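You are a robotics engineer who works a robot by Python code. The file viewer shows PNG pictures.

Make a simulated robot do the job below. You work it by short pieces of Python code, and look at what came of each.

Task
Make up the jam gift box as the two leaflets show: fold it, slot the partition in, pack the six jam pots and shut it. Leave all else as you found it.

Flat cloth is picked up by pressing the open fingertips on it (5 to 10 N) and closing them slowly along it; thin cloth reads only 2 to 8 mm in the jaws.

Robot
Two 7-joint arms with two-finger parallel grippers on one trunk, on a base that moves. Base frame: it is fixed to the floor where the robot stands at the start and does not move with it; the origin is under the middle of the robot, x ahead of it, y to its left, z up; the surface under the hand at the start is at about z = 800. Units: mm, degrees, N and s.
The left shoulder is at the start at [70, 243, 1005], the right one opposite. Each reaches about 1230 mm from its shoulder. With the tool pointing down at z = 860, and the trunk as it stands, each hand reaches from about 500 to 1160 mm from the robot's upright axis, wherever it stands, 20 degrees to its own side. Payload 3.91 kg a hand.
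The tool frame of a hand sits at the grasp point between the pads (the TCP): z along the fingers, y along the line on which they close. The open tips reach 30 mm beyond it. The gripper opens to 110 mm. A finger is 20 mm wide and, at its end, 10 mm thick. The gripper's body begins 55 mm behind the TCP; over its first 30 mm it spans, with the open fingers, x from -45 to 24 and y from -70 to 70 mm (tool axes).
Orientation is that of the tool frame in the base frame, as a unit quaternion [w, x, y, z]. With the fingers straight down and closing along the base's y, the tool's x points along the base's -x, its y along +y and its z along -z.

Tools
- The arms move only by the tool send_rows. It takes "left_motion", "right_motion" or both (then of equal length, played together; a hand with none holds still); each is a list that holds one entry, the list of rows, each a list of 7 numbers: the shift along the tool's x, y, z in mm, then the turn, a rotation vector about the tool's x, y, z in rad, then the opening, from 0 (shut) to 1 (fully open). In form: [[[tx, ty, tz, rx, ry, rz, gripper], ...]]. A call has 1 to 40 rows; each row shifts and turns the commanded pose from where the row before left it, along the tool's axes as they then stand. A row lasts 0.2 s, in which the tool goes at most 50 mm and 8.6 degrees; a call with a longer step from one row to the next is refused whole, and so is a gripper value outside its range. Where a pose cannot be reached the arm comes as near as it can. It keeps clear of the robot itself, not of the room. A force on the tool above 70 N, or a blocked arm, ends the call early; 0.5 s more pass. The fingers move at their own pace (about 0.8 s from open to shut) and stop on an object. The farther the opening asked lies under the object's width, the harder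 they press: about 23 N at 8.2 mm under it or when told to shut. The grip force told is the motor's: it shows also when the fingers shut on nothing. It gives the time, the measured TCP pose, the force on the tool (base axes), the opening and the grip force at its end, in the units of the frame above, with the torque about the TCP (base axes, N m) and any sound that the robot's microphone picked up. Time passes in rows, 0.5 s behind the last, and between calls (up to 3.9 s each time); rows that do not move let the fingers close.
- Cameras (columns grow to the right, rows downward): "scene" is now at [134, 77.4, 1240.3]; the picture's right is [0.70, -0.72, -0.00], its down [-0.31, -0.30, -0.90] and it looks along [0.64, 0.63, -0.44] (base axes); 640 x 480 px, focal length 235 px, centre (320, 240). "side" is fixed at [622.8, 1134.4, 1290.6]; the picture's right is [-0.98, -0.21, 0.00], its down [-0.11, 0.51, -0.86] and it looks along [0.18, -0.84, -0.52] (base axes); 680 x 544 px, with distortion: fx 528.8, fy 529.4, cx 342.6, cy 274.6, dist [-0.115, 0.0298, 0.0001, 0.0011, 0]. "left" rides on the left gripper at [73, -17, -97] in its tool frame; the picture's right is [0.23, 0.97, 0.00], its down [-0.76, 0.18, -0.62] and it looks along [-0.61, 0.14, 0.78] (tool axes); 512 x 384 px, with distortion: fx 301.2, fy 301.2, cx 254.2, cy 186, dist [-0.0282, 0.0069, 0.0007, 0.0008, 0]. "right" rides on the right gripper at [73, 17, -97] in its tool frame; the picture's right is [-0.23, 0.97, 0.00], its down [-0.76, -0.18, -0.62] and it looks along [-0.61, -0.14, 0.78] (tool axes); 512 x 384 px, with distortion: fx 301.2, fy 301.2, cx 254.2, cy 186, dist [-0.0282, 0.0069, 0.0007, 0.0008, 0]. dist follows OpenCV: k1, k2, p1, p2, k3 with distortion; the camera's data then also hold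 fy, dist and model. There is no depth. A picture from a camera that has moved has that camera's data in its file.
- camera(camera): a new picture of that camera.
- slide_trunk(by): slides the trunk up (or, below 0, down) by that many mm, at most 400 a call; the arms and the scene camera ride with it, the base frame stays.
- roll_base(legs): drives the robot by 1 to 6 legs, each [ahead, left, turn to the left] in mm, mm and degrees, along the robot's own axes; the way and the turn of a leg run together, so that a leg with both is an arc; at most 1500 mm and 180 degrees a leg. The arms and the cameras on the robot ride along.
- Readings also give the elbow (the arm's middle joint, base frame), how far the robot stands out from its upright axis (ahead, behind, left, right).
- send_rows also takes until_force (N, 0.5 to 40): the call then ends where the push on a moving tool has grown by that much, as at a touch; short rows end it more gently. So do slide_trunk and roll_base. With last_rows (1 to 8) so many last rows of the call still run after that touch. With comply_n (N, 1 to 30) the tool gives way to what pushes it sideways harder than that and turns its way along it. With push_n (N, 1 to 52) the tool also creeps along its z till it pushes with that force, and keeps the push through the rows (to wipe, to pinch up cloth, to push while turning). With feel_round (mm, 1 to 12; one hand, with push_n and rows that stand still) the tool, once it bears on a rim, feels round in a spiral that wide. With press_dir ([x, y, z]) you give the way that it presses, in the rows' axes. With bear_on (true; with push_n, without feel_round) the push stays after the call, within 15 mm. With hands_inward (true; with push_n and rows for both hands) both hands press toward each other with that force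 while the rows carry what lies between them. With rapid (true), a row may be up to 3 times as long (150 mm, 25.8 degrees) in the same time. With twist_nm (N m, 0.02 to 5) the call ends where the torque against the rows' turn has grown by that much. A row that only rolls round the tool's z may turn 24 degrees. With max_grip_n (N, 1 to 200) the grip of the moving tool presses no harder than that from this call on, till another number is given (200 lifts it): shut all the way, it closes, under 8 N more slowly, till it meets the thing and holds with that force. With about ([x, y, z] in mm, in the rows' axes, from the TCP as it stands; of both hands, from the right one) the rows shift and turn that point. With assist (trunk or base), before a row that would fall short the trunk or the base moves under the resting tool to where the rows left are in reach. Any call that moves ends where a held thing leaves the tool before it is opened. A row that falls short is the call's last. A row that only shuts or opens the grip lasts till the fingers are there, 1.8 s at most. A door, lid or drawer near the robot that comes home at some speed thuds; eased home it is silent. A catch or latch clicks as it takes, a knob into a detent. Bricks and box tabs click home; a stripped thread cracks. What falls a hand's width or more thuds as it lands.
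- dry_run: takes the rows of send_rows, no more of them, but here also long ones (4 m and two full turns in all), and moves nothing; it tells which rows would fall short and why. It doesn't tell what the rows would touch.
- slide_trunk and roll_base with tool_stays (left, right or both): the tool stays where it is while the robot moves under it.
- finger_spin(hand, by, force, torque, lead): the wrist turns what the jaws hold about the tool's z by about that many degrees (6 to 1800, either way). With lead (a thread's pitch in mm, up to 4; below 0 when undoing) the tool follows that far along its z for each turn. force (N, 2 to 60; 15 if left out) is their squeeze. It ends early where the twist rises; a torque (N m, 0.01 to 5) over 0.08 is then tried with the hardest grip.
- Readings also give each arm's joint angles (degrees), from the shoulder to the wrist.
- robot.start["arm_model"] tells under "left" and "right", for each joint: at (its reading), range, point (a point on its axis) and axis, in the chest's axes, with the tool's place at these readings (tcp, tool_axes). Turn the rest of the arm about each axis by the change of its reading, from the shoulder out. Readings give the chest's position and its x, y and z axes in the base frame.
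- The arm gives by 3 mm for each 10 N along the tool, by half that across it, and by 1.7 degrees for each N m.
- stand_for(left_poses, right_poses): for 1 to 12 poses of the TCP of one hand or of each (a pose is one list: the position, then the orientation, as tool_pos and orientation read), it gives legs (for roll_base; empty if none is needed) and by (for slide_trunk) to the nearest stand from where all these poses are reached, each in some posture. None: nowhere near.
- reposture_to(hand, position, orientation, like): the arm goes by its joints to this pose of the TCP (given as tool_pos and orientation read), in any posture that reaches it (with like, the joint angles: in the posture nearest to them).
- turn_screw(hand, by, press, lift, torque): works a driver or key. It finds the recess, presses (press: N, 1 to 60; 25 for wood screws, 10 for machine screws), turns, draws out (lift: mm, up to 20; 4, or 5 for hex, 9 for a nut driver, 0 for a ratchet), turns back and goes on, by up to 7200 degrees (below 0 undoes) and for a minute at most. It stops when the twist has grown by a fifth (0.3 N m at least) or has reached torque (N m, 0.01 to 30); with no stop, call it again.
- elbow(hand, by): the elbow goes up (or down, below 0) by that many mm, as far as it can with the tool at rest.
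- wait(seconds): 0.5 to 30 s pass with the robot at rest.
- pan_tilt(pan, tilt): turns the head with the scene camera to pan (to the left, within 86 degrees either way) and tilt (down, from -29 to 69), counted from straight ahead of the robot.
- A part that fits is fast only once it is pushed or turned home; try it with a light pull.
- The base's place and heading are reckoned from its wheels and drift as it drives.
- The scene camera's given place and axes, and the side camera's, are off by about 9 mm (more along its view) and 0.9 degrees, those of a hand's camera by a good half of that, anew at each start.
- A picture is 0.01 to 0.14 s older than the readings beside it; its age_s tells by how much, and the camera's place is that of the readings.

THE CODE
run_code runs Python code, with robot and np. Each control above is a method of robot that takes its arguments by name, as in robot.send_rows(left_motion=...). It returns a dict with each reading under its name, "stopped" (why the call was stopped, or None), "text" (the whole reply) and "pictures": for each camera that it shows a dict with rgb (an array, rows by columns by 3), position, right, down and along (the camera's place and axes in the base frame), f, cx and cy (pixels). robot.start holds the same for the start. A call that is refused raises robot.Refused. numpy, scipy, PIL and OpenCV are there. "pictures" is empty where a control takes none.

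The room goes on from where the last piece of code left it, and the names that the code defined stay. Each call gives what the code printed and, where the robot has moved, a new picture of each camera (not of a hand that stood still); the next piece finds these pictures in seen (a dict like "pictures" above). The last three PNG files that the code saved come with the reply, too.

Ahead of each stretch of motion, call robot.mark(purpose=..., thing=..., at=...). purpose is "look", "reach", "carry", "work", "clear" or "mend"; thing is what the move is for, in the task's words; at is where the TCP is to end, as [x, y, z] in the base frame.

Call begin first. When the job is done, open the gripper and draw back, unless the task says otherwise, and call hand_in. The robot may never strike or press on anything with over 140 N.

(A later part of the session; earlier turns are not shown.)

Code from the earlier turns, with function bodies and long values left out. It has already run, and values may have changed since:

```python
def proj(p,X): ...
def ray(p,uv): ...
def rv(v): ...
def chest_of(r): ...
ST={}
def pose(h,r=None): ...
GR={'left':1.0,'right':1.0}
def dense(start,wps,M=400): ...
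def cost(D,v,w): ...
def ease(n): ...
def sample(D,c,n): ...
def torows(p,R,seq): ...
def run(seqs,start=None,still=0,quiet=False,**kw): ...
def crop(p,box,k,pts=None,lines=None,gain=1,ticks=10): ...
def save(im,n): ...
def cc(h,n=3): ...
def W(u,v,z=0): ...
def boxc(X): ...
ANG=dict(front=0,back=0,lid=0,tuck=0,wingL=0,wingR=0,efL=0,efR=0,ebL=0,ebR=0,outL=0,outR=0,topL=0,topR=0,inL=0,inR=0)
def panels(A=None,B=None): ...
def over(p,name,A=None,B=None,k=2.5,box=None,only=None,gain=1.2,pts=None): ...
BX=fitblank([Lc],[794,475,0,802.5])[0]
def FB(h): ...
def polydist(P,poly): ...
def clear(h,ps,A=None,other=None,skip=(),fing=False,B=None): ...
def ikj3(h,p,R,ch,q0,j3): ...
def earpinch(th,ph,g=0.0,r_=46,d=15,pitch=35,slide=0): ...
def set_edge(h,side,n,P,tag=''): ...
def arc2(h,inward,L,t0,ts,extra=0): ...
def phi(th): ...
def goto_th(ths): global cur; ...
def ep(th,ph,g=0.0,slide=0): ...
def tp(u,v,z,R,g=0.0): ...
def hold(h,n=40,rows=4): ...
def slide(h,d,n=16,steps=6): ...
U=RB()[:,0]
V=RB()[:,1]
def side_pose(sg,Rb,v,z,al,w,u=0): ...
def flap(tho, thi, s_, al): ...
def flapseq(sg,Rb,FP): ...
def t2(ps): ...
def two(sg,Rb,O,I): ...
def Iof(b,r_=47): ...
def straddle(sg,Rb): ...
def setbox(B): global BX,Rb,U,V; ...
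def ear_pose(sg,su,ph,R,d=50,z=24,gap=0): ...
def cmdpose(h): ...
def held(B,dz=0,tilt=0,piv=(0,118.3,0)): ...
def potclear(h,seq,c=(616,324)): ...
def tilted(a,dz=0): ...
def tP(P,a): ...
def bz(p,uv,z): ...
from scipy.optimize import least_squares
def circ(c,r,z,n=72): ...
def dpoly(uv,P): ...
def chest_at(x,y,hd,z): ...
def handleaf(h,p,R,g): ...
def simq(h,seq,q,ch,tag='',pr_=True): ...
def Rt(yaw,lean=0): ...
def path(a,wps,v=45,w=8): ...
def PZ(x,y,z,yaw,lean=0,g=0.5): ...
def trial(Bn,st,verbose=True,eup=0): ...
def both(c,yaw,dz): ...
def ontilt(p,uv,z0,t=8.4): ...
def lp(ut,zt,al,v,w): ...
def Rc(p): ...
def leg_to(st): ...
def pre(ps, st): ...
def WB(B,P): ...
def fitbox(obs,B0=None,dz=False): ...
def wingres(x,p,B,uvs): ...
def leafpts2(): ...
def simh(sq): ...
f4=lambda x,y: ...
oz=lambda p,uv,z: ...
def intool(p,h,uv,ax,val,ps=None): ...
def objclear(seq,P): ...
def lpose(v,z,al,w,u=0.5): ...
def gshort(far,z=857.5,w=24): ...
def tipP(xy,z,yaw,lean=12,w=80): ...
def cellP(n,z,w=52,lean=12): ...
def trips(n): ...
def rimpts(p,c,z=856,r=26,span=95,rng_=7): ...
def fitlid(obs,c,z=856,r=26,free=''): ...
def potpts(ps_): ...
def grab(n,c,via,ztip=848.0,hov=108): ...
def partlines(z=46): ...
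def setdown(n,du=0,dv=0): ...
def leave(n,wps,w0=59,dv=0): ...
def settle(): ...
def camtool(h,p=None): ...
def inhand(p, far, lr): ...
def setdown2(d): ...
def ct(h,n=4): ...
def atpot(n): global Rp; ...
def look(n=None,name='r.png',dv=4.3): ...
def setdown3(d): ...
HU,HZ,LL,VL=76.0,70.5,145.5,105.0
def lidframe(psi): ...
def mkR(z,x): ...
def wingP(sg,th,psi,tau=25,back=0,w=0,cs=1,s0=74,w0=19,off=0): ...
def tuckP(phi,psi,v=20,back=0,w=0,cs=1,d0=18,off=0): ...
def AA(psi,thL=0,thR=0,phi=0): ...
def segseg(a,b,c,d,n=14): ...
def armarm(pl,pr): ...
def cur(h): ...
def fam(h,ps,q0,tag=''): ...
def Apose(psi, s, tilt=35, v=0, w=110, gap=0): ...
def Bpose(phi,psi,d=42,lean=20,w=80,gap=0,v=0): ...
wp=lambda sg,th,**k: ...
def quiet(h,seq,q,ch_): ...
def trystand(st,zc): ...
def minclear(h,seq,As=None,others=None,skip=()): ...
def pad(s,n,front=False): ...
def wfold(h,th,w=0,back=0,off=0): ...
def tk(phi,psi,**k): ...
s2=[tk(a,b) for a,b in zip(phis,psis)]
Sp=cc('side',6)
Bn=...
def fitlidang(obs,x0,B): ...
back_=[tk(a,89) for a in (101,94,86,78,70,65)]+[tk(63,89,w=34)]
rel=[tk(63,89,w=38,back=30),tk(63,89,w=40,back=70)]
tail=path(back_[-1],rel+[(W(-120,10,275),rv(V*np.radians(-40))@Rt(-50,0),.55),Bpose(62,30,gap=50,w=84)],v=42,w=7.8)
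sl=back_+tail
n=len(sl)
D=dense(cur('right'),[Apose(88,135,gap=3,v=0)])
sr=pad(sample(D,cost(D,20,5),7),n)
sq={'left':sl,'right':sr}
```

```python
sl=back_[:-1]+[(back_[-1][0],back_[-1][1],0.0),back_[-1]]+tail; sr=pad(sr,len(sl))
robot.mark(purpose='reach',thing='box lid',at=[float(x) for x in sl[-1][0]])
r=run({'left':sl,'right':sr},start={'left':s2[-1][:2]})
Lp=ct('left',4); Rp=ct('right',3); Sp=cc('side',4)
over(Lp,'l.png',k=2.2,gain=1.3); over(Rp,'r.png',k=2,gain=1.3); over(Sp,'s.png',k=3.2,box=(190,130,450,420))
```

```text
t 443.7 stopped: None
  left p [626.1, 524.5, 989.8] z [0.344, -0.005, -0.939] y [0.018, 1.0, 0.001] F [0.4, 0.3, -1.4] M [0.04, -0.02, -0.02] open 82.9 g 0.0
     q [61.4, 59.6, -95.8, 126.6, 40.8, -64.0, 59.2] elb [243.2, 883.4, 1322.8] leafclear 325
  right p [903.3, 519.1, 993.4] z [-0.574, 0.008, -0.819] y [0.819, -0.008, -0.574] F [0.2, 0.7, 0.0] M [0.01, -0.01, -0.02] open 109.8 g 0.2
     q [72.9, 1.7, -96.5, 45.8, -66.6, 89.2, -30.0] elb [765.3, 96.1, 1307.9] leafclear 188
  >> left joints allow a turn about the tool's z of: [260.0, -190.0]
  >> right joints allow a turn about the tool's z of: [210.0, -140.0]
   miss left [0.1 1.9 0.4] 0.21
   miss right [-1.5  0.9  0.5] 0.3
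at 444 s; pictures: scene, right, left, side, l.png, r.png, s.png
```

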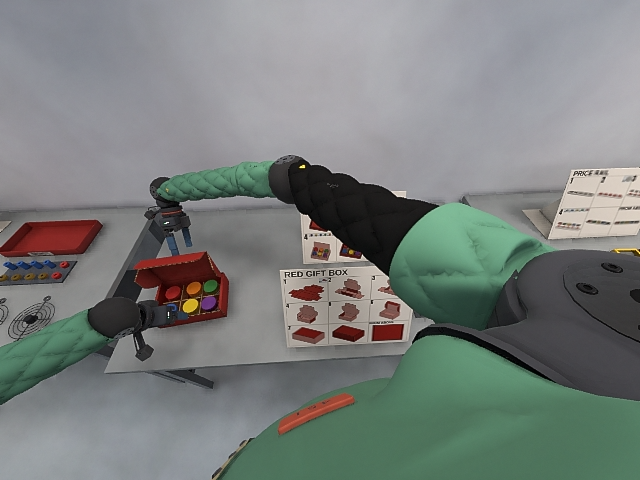

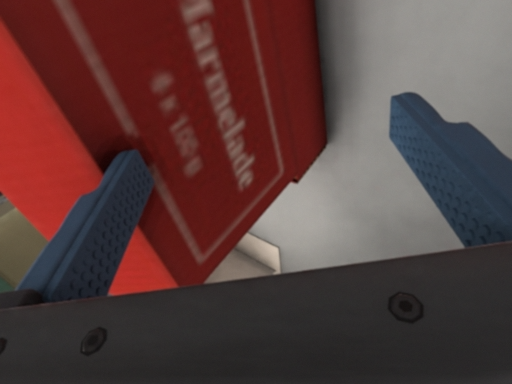

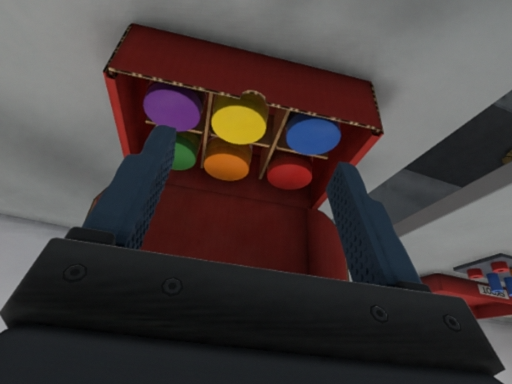

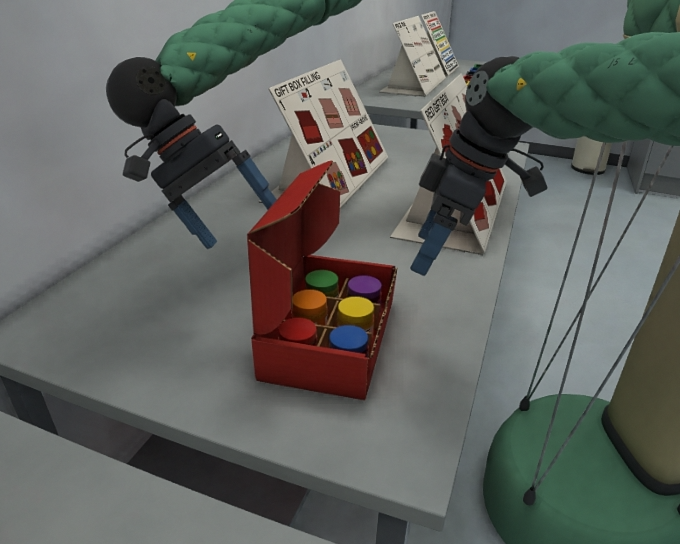

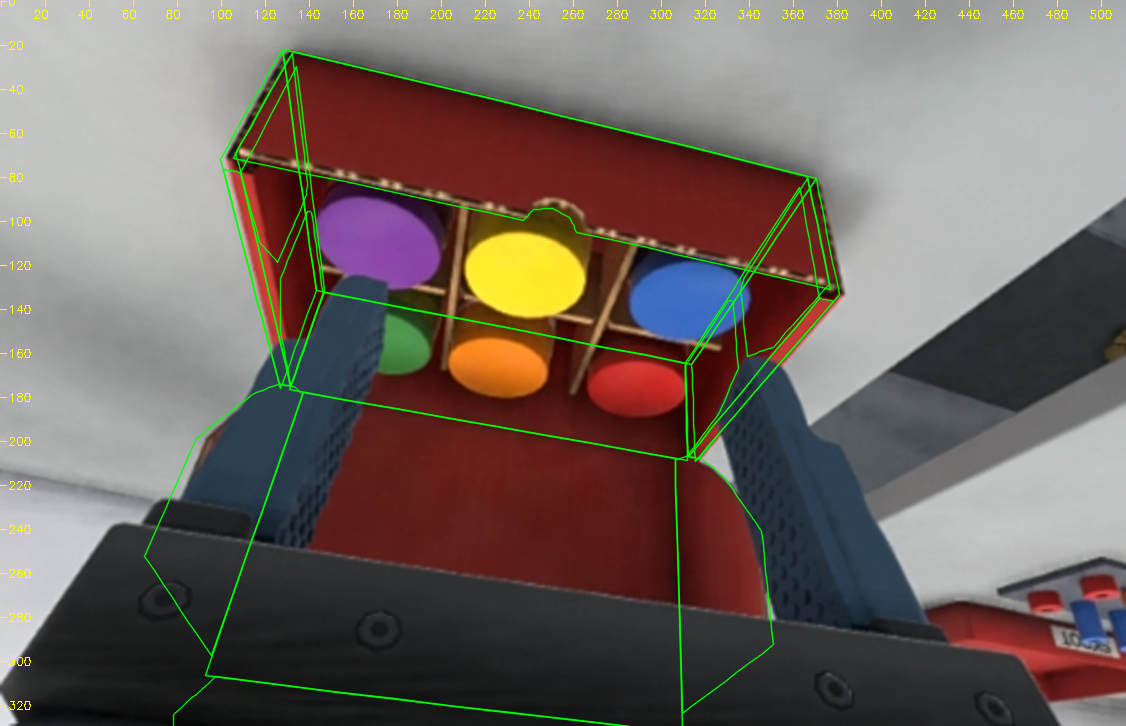

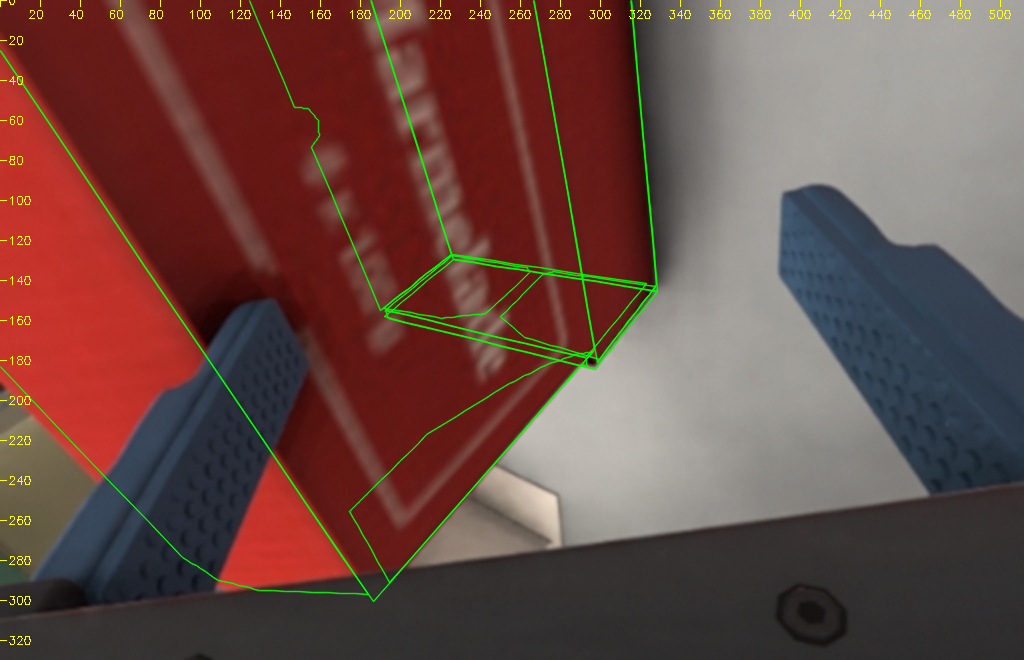

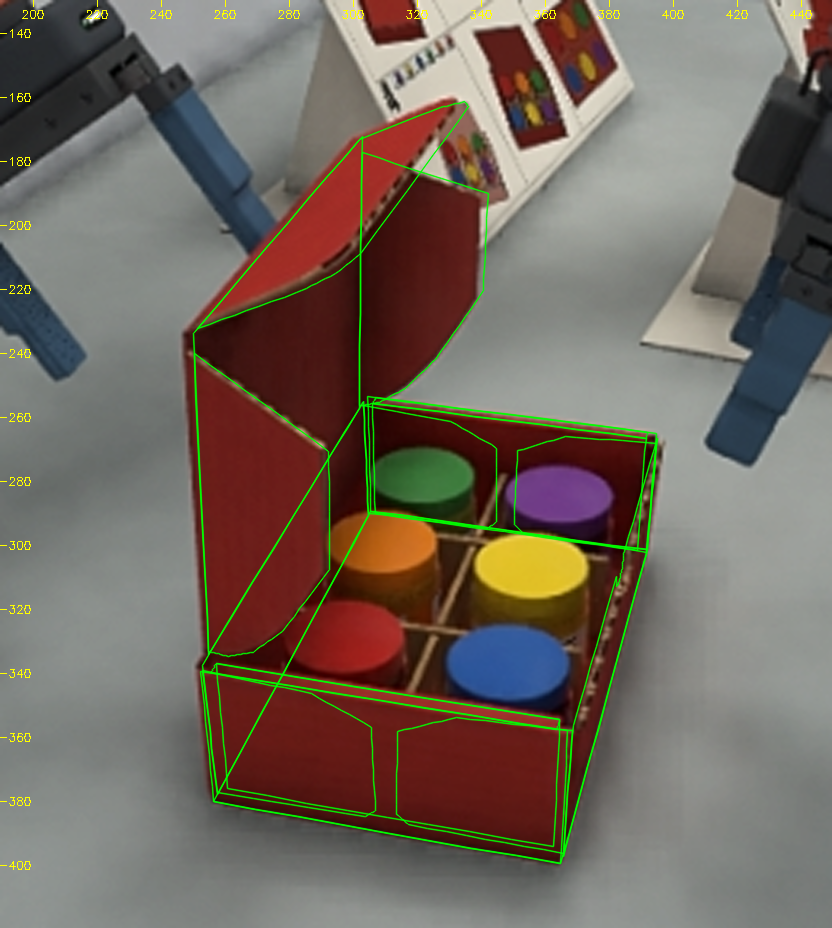

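```python
e=ease(8); sr=[Apose(88-28*x,135-11*x) for x in e]
robot.mark(purpose='work',thing='shut the box lid',at=[float(x) for x in sr[-1][0]])
r=run({'right':sr},until_force=7); print(r.get('heard'))
Lp=ct('left',4); Rp=ct('right',3); Sp=cc('side',4); A=AA(60,83,83,60)
over(Lp,'l.png',A=A,k=2.2,gain=1.3); over(Rp,'r.png',A=A,k=2,gain=1.3); over(Sp,'s.png',A=A,k=3.2,box=(190,130,450,420))
```

```text
t 446.8 stopped: stopped in row 7 (right hand): the force on the tool changed by as much as was asked; the commanded pose now lies on the row's line, as far along as the tool got
  left p [626.1, 524.6, 989.8] z [0.344, -0.005, -0.939] y [0.018, 1.0, 0.001] F [0.3, 0.1, -0.1] M [-0.02, 0.0, 0.01] open 82.9 g 0.1
     q [61.4, 59.6, -95.8, 126.6, 40.8, -64.0, 59.2] elb [243.2, 883.4, 1322.8] leafclear 325
  right p [856.2, 518.3, 974.7] z [-0.579, 0.011, -0.815] y [0.815, -0.025, -0.579] F [2.6, 2.1, 0.2] M [-0.04, 0.03, -0.09] open 109.5 g 0.1
     q [71.5, 4.2, -97.0, 54.2, -67.4, 85.5, -24.2] elb [768.5, 69.3, 1295.1] leafclear 179
  >> right joints allow a turn about the tool's z of: [210.0, -140.0]
  >> stopped in row 7 (right hand): the force on the tool changed by as much as was asked; the commanded pose now lies on the row's line, as far along as the tool got
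   miss right [11.9 -0.9  8.8] 0.8
None
at 447 s; pictures: scene, right, side, l.png, r.png, s.png
```

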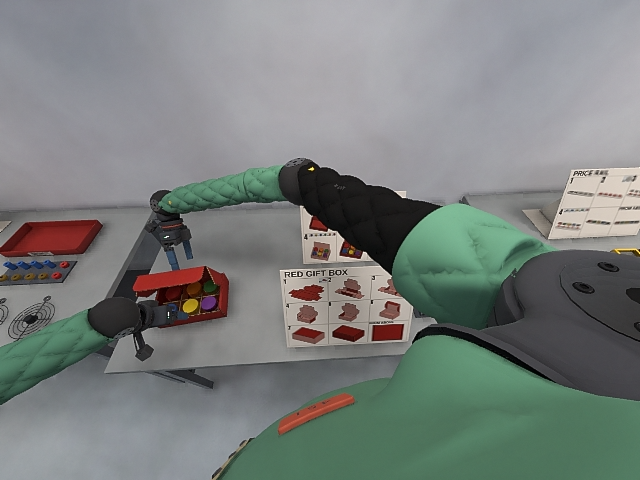

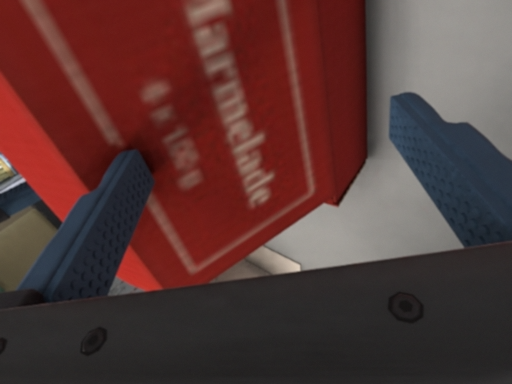

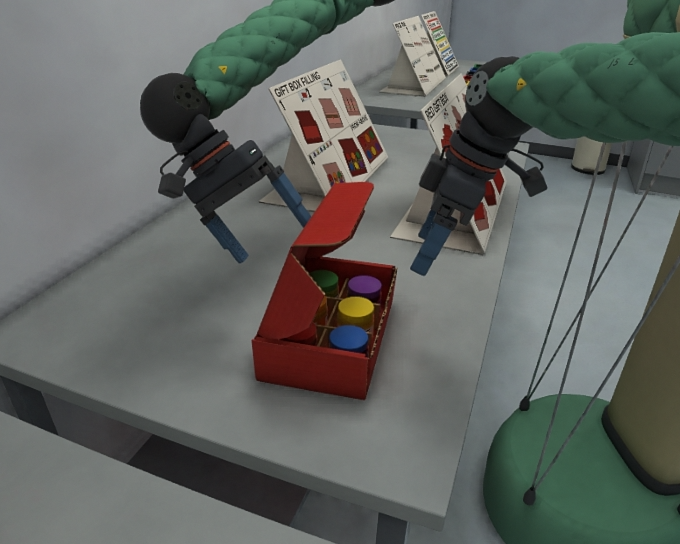

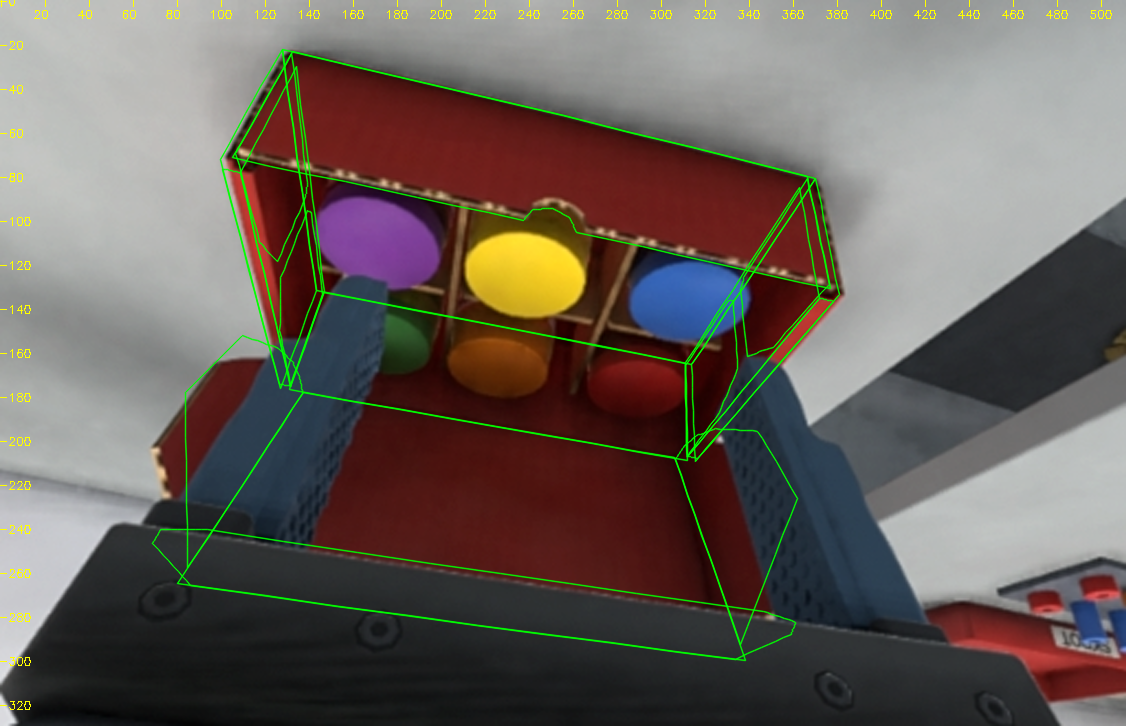

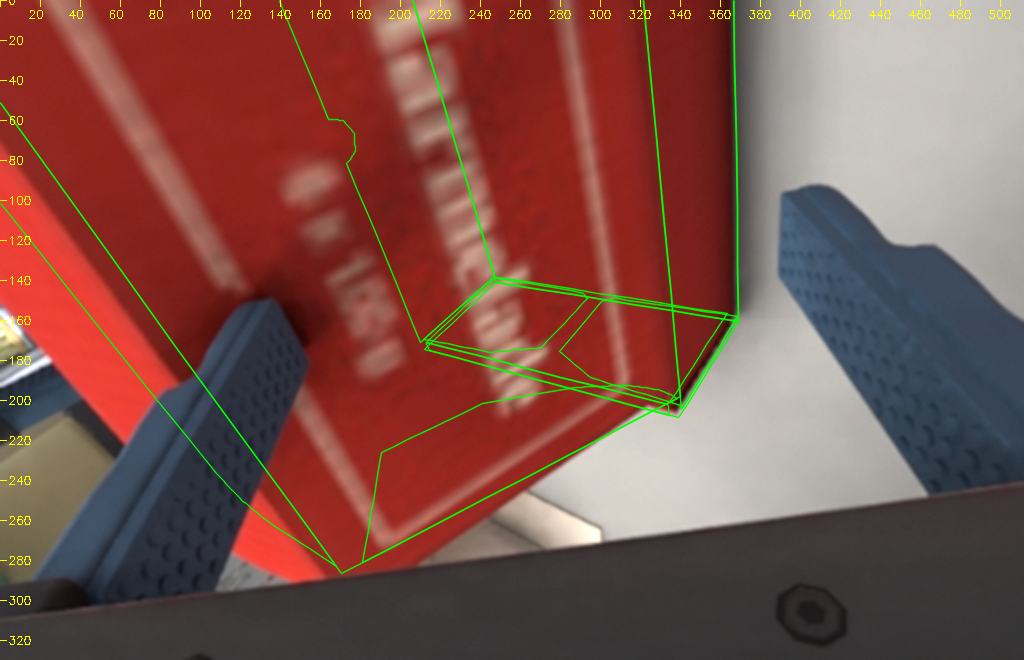

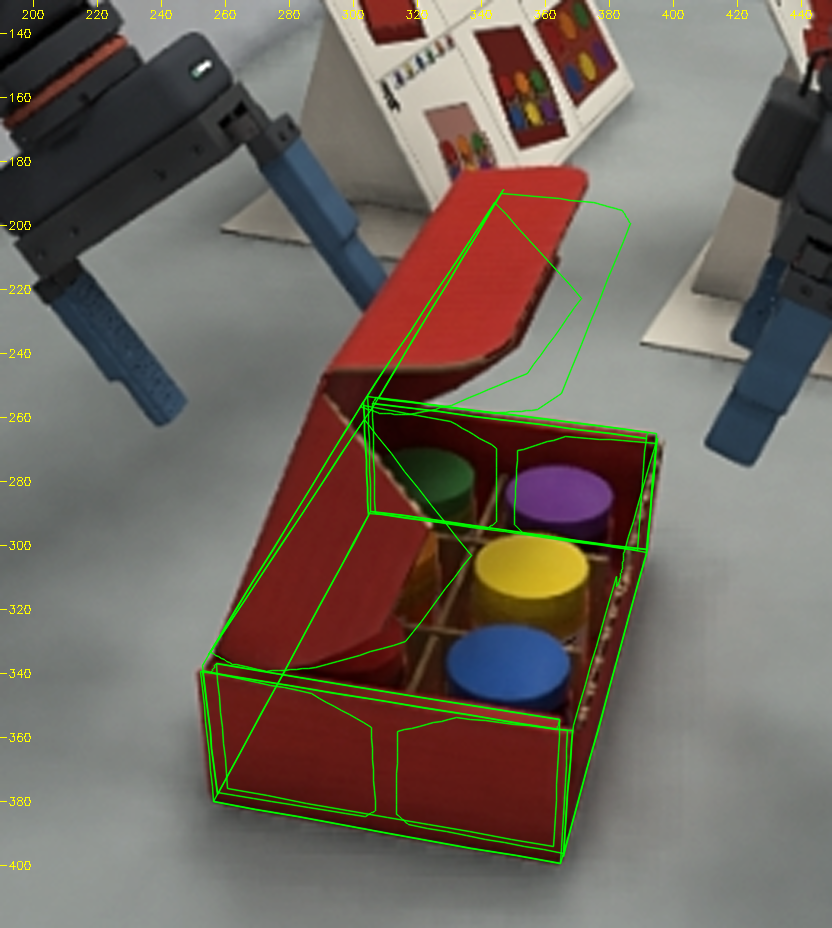

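```python
Lp=ct('left',8); Sp=cc('side',8); Cp=cc('scene',6)
save(crop(Sp,(245,235,345,355),8,gain=1.9,ticks=5),'s.png')
a=crop(Lp,(60,140,150,235),7,gain=2.2,ticks=5); b=crop(Lp,(290,160,360,255),7,gain=2.2,ticks=5); save(np.hstack([a,b]),'l.png')
save(crop(Cp,(125,255,240,335),9,gain=1.5,ticks=5),'sc.png')
```

```text
at 447 s; pictures: s.png, l.png, sc.png
```

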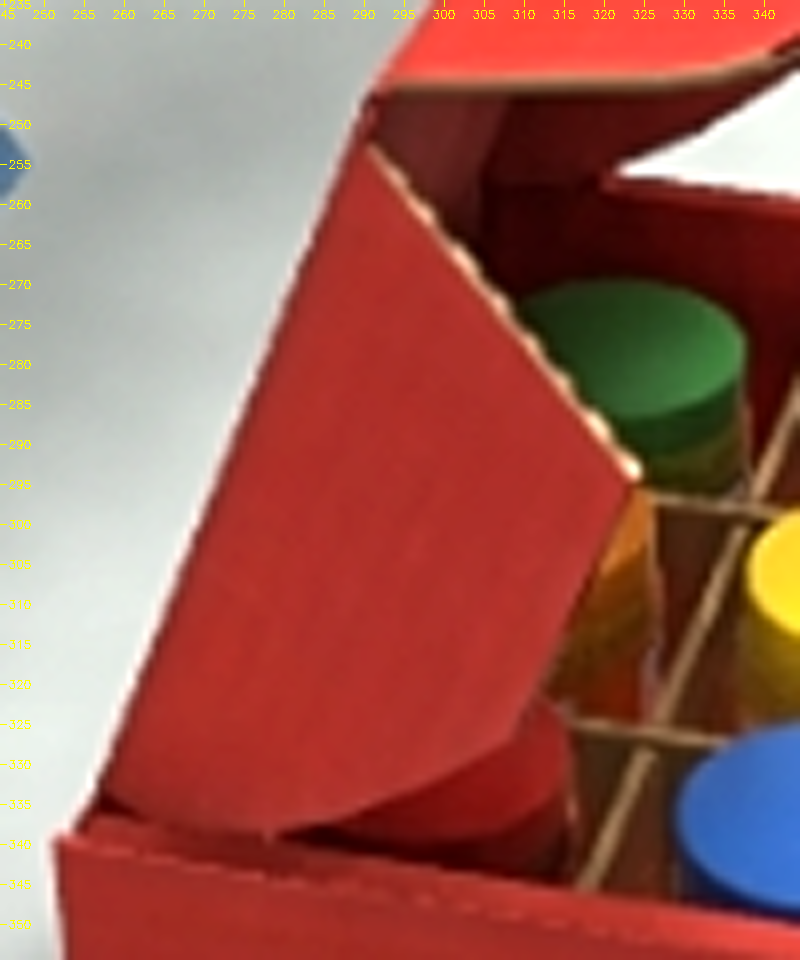

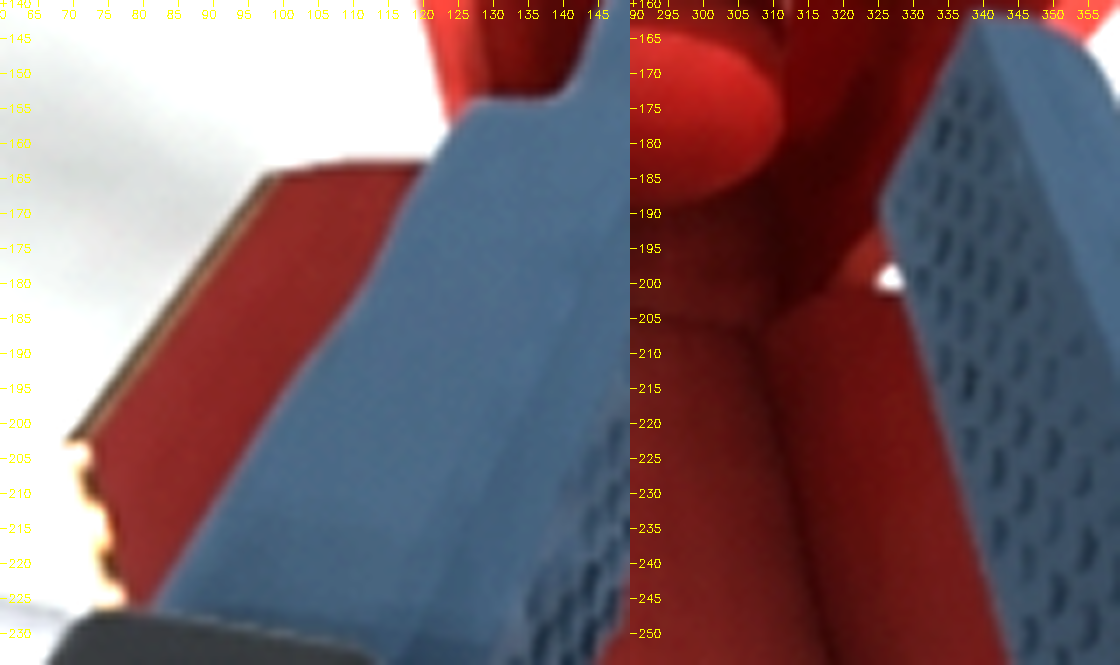

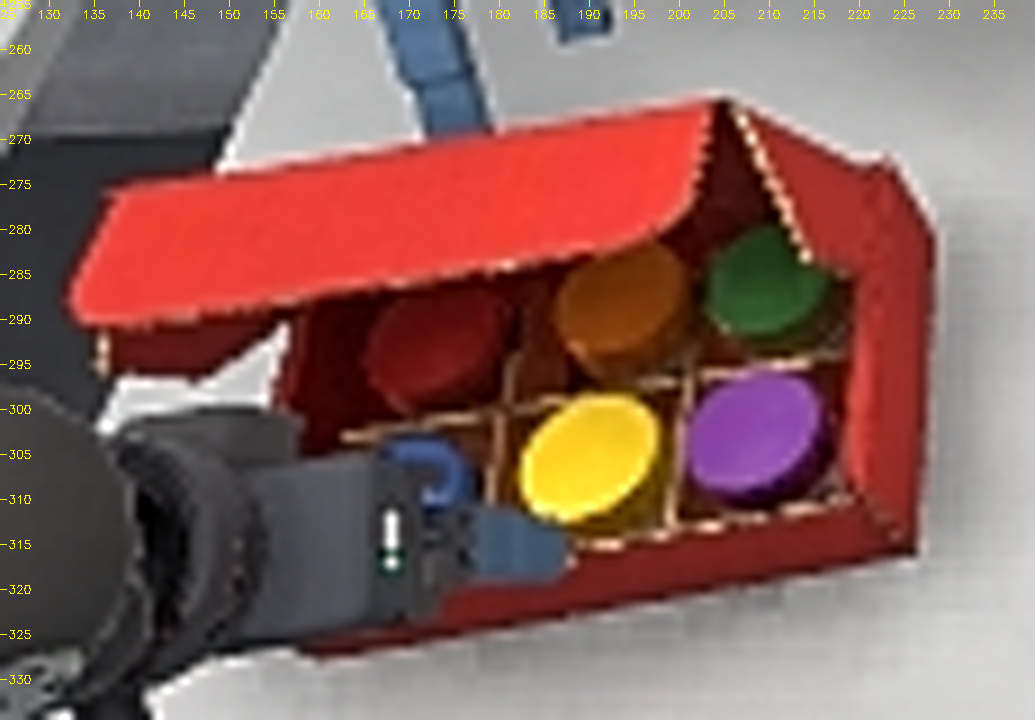

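```python
Bn=fitbox([(Lp,[((-76,-113,0),(131,23.5)),((-76,113,0),(368,81.5)),((-74.5,-118.3,71),(102.5,70)),((-74.5,118.3,71),(383,132.5))]),(Sp,[((74.5,118.3,0),(255.7,380.3)),((-74.5,118.3,0),(365,399.3)),((74.5,118.3,71),(251.3,338.3)),((-74.5,118.3,71),(367,358))])])
x=fitlidang([(Sp,'wingL',5,(323.5,294)),(Sp,'wingL',4,(308.5,326.5)),(Sp,'wingL',6,(290.5,252)),(Sp,'lid',2,(291,246)),(Lp,'wingR',5,(70.5,202.5)),(Lp,'wingR',4,(97.5,164.7)),(Sp,'tuck',3,(347,238))],np.array([67,73,73,60.]),Bn)
# trace the left wing's lower edge in its own plane
H,es,n=lidframe(x[0]); t=np.radians(x[1]); ew=np.cos(t)*V+np.sin(t)*n; nw=np.cross(es,ew); O=H+VL*V
nw*=np.sign(nw@V)
for uv in [(257.5,333.3),(262,335.6),(267,337.3),(273,338.3),(279,338.4),(285,337.3),(291,335.3),(298,332.2),(308.5,326.7),(323,295)]:
    d=ray(Sp,uv)[0]; o=np.array(Sp['position']); X=o+d*((O+1.5*nw-o)@nw)/(d@nw); print(uv,'s,w',round(float((X-O)@es),1),round(float((X-O)@ew),1),boxc(X))
```

```text
fit [759.41, 521.05, -0.99] res [2.2, -2.4, -0.4, -3.0, -3.7, 2.1, -0.5, 1.8, -0.5, 1.4, -1.3, 2.0, -0.3, 1.8, -1.2, 1.1]
ang [67.4 74.9 74.8 54.4] [ 0.8  1.6  0.1 -0.4 -1.4  1.1  0.4  1.7 -0.4 -2.3  0.3 -0.1 -5.9  1.4  0.   0.   0.  -0.1]
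(257.5, 333.3) s,w 5.7 3.9 [ 70.7 107.5  74.5]
(262, 335.6) s,w 7.3 10.8 [ 63.9 109.2  73.4]
(267, 337.3) s,w 10.3 17.9 [ 56.5 111.1  73.5]
(273, 338.3) s,w 15.3 25.7 [ 47.6 113.1  75.2]
(279, 338.4) s,w 21.4 33.0 [ 38.7 115.   78.2]
(285, 337.3) s,w 29.1 39.4 [ 30.  116.7  82.9]
(291, 335.3) s,w 37.9 45.2 [ 21.4 118.2  88.8]
(298, 332.2) s,w 48.9 51.5 [ 11.7 119.8  96.7]
(308.5, 326.7) s,w 66.1 60.1 [ -2.6 122.1 109.3]
(323, 295) s,w 117.5 58.2 [-20.7 121.6 157.4]
at 447 s; pictures: none, as the robot has not moved
```

```python
setbox((759.0,521.3,-0.9)); PS=67.3; ANG.update(AA(PS,74,74,58)); ch=chest_of(ST)
def pushP(sg,v,wn,s=92,psi=None,lean=70,w=100,back=0):
    # left hand from the front; the pad of its finger on side sg at |v|, the tip's leading corner at (s, wn) from the lid
    H,es,n=lidframe(PS if psi is None else psi); R=Rt(BX[2],lean); C=H+s*es+wn*n+sg*v*V
    return (C-R@np.array([-10,0,30+back])-sg*(w/2)*V,R,w/110)
def onwing(sg,th,w_,**k):
    t=np.radians(th); return pushP(sg,VL+w_*np.cos(t)+1.5*np.sin(t),w_*np.sin(t)-1.5*np.cos(t),**k)
app=path(cur('left'),[(W(-112,50,165),Rt(BX[2],48),.9),pushP(1,134,48,back=35),pushP(1,131,48)],v=36,w=7.5)
fold=[pushP(1,122,48),pushP(1,112,48),onwing(1,94,48),onwing(1,105,47),onwing(1,116,45),onwing(1,126,43),onwing(1,131,42),onwing(1,131,42)]
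ths=[74,80,86,94,105,116,126,131,131][1:]
ret=[onwing(1,121,45),onwing(1,108,49),onwing(1,96,53),pushP(1,110,56),pushP(1,116,58)]
sq={'left':app+fold+ret}; simh(sq)
minclear('left',app); minclear('left',fold,[AA(PS,t,74,58) for t in ths],skip=('wingL',))
print([clear('left',x,AA(PS,t,74,58)) for x,t in zip(fold,ths)][::2])
print(robot.dry_run(left_motion=[torows(*pose('left'),sq['left'])])['text'][:300])
```

```text
left            n=24 q [35, 58, -79, 110, -38, -36, 102] elb [172, 856, 1216] arm 320 hand 281 lim 18 err 0.0
  left: body (43.0, 'tuck', 10) fing (8.0, 'wingL', 10) table 79 hands 61
  left: body (27.9, 'tuck', 6) fing (30.9, 'lid', 6) table 79 hands 48
['body tuck 43 | fing wingL 5 | table 79/118.1 | hand 59', 'body tuck 43 | fing wingL 0 | table 79/118.1 | hand 59', 'body tuck 36 | fing wingL -0 | table 81/120.7 | hand 54', 'body tuck 28 | fing wingL -0 | table 85/124.0 | hand 48']
every row is in reach
at 447 s; pictures: scene, side
```

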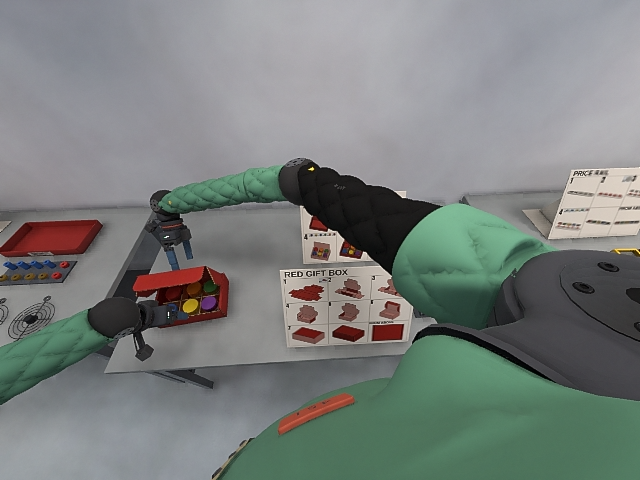

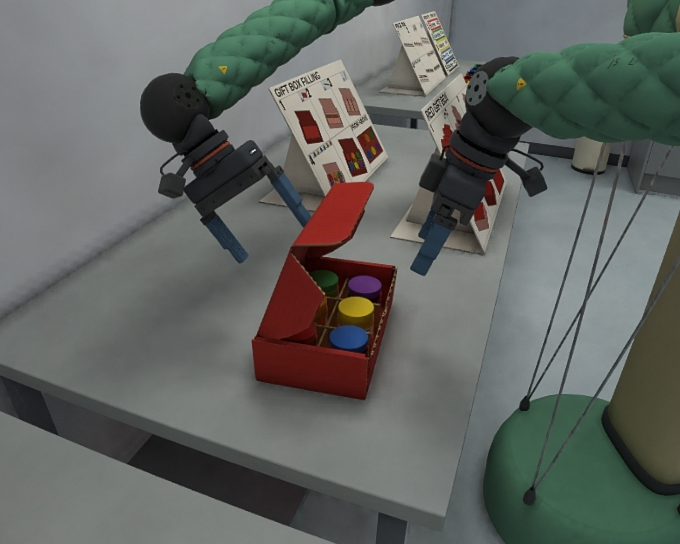

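```python
robot.mark(purpose='mend',thing="lid's left wing",at=[float(x) for x in app[-1][0]])
r=run({'left':app})
Lp=ct('left',4); Sp=cc('side',4)
over(Lp,'l.png',k=2.2,gain=1.6); over(Sp,'s.png',k=4,box=(220,170,440,400),gain=1.4)
```

```text
t 449.4 stopped: None
  left p [723.1, 603.6, 937.4] z [0.94, -0.015, -0.341] y [0.016, 1.0, 0.001] F [1.0, -0.8, 0.3] M [0.01, -0.02, 0.03] open 100.3 g 0.0
     q [34.8, 59.0, -77.4, 110.3, -37.5, -35.0, 100.9] elb [166.2, 853.0, 1223.2] leafclear 370
  right p [858.1, 516.7, 974.0] z [-0.573, 0.008, -0.819] y [0.819, -0.011, -0.573] F [2.5, 0.4, 0.9] M [0.05, 0.05, -0.01] open 109.8 g 0.1
     q [71.5, 4.2, -97.1, 54.2, -67.7, 85.2, -24.8] elb [766.3, 71.9, 1293.9] leafclear 180
  >> left joints allow a turn about the tool's z of: [310.0, -220.0]
   miss left [-1.8  0.8 -0.3] 0.1
at 449 s; pictures: scene, left, side, l.png, s.png
```

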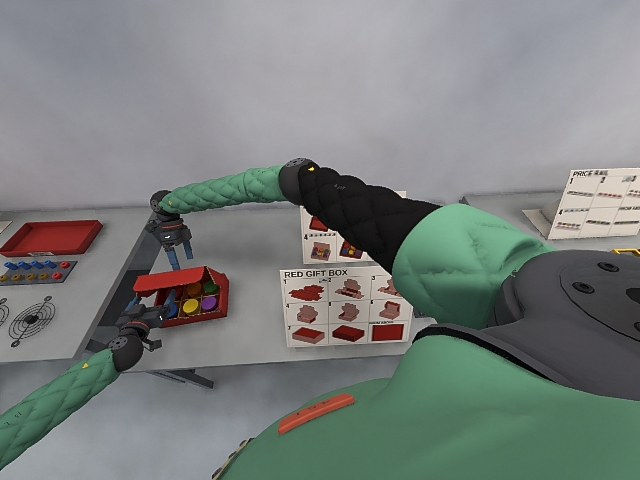

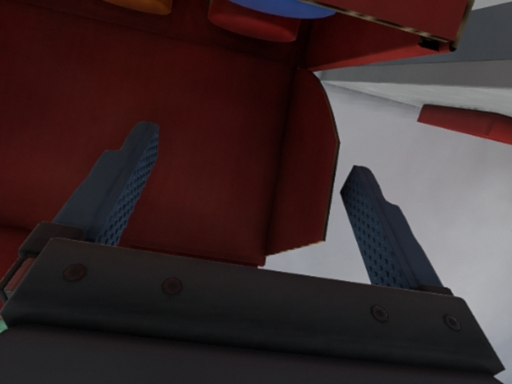

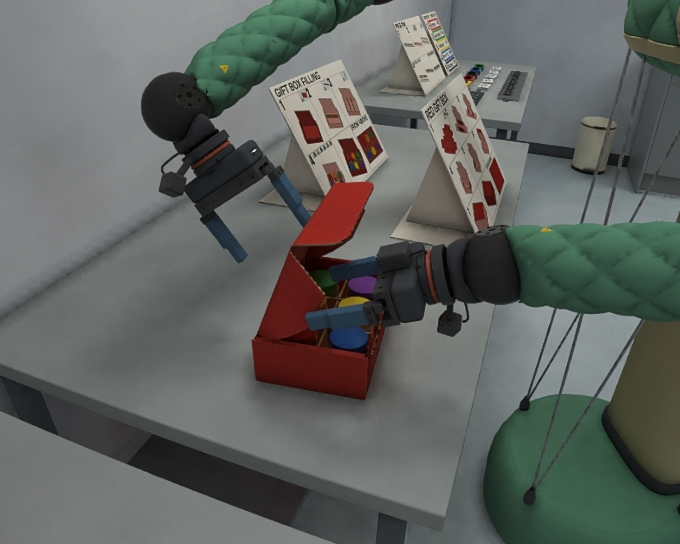

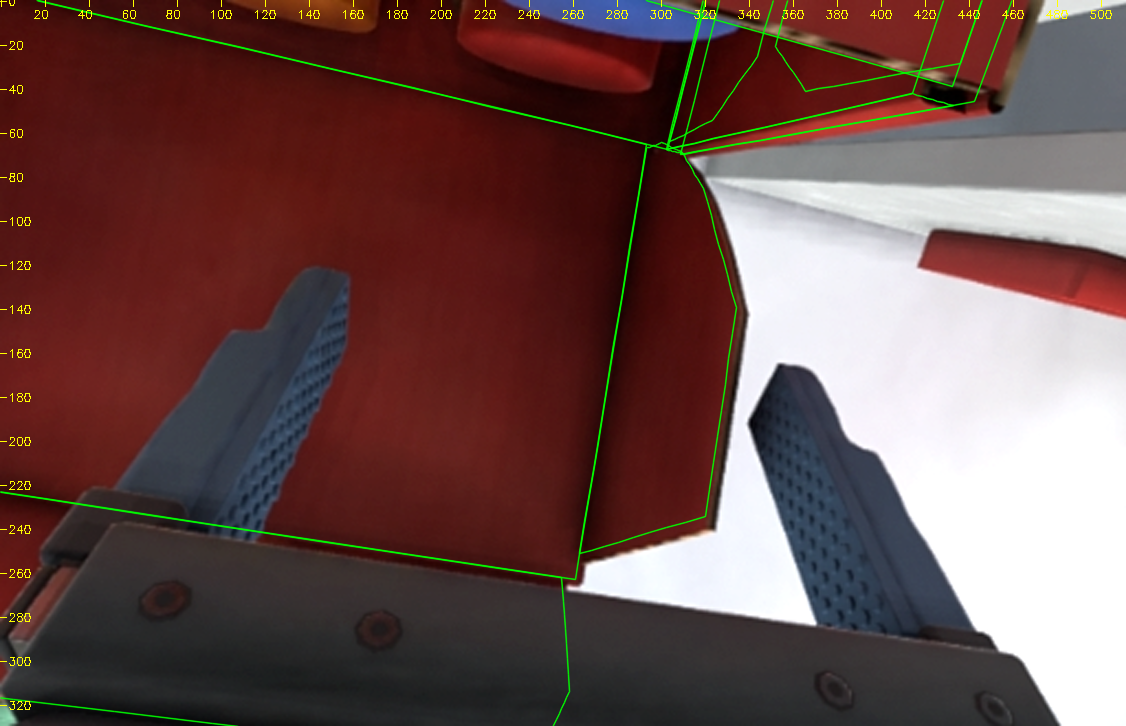

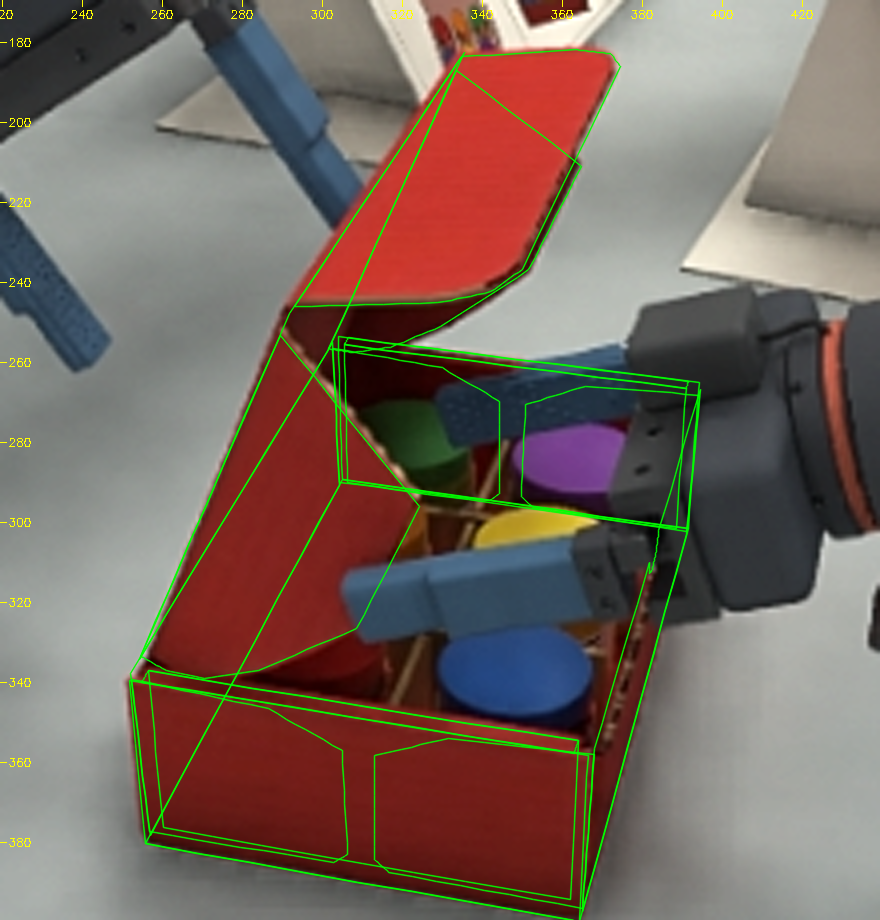

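```python
fold=[pushP(1,124,44),pushP(1,114,44),onwing(1,92,45),onwing(1,104,45),onwing(1,115,44),onwing(1,125,42.5),onwing(1,130,42),onwing(1,130,42)]
ret=[onwing(1,121,44),onwing(1,108,47),onwing(1,96,51),pushP(1,110,55),pushP(1,118,60),pushP(1,120,66)]
robot.mark(purpose='mend',thing="lid's left wing",at=[float(x) for x in fold[-1][0]])
r=run({'left':fold+ret})
Lp=ct('left',4); Sp=cc('side',4); A=AA(PS,86,74,58)
over(Lp,'l.png',A=A,k=2.2,gain=1.6); over(Sp,'s.png',A=A,k=4,box=(220,170,440,410),gain=1.4)
```

```text
t 452.6 stopped: None
  left p [710.0, 591.6, 932.2] z [0.939, -0.012, -0.344] y [0.013, 1.0, 0.002] F [-0.8, -0.9, -0.2] M [0.02, -0.04, 0.01] open 100.3 g 0.2
     q [33.4, 59.2, -77.6, 111.5, -38.7, -36.3, 101.2] elb [156.7, 854.3, 1217.6] leafclear 360
  right p [858.1, 516.7, 974.0] z [-0.572, 0.009, -0.82] y [0.82, -0.01, -0.572] F [1.3, 0.0, 1.2] M [0.01, 0.11, -0.02] open 109.9 g 0.0
     q [71.5, 4.2, -97.1, 54.3, -67.7, 85.2, -24.7] elb [765.8, 72.1, 1296.9] leafclear 179
  >> left joints allow a turn about the tool's z of: [310.0, -220.0]
   miss left [ 1.9 -0.5  1.4] 0.21
at 453 s; pictures: scene, left, side, l.png, s.png
```

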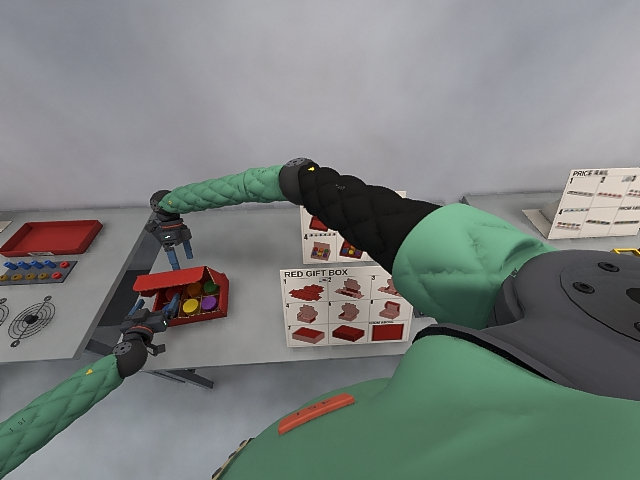

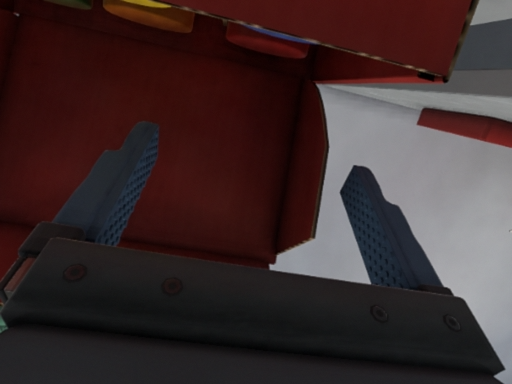

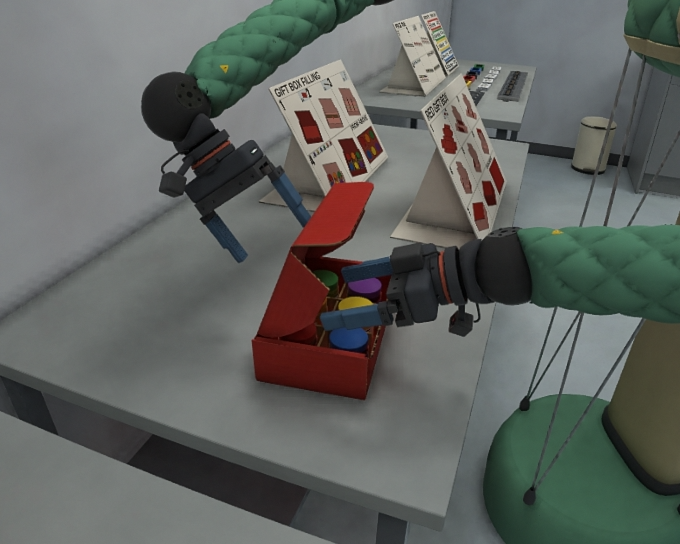

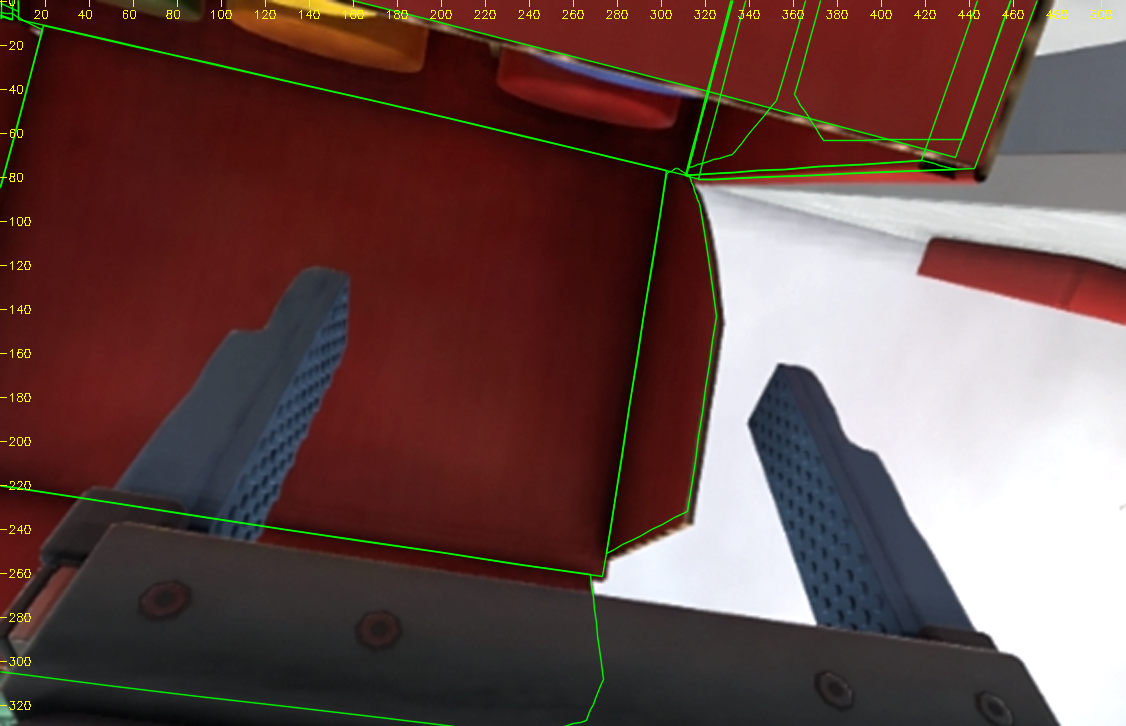

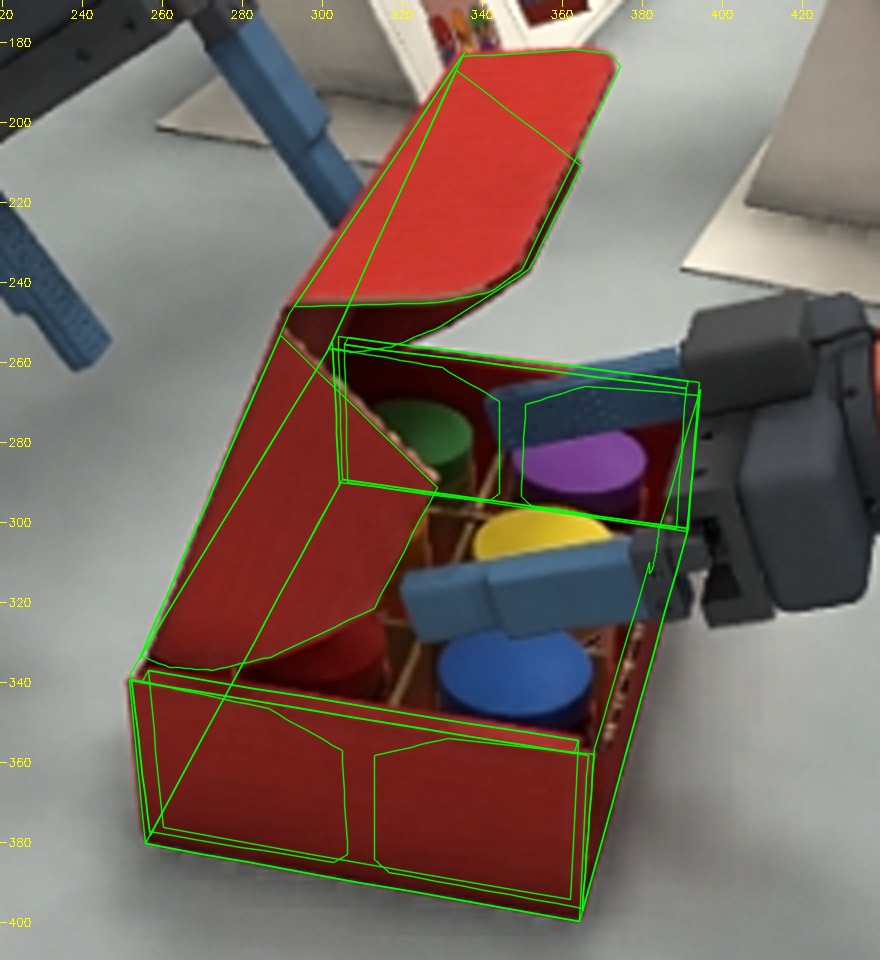

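```python
ANG.update(AA(PS,86,74,58)); ch=chest_of(ST)
cross=path(cur('left'),[pushP(1,95,74),pushP(-1,118,74),pushP(-1,133,62),pushP(-1,130,47)],v=36)+[pushP(-1,120,45),pushP(-1,111,45),pushP(-1,105,45)]
simh({'left':cross}); minclear('left',cross[:-3]); print([np.round(boxc(x[0]+30*x[1][:,2])).astype(int).tolist() for x in cross])
for p,ln,s_ in((67.3,70,92),(62,72,88),(58,74,85),(55,76,83)):
    print(p,clear('left',pushP(-1,105,45,psi=p,lean=ln,s=s_),AA(p,86,92,58),other=Apose(p,124),skip=('wingR',)))
p_,R_=pose('right'); cp=p_+R_@np.array([0,np.sign(R_[:,1]@-U)*65,30]); H,es,n=lidframe(PS); print('A contact s,n,v',(cp-H)@es,(cp-H)@n,(cp-H)@V)
```

```text
left            n=11 q [34, 50, -80, 114, -34, -47, 92] elb [221, 815, 1161] arm 215 hand 188 lim 29 err 0.0
  left: body (42.0, 'tuck', 7) fing (6.7, 'wingL', 0) table 69 hands 59
[[-26, 62, 120], [-31, 46, 117], [-32, 19, 117], [-32, -16, 117], [-31, -51, 117], [-28, -77, 119], [-14, -83, 125], [-6, -80, 128], [-4, -70, 129], [-4, -61, 129], [-4, -55, 129]]
67.3 body tuck 40 | fing lid 43 | table 80/119.2 | hand 56
62 body tuck 34 | fing topR 35 | table 63/108.1 | hand 58
58 body tuck 31 | fing topR 27 | table 50/99.5 | hand 59
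55 body tuck 29 | fing topR 21 | table 38/93.3 | hand 59
A contact s,n,v 125.34860543604435 -1.1469574400243063 -3.1943838021304356
at 453 s; pictures: none, as the robot has not moved
```

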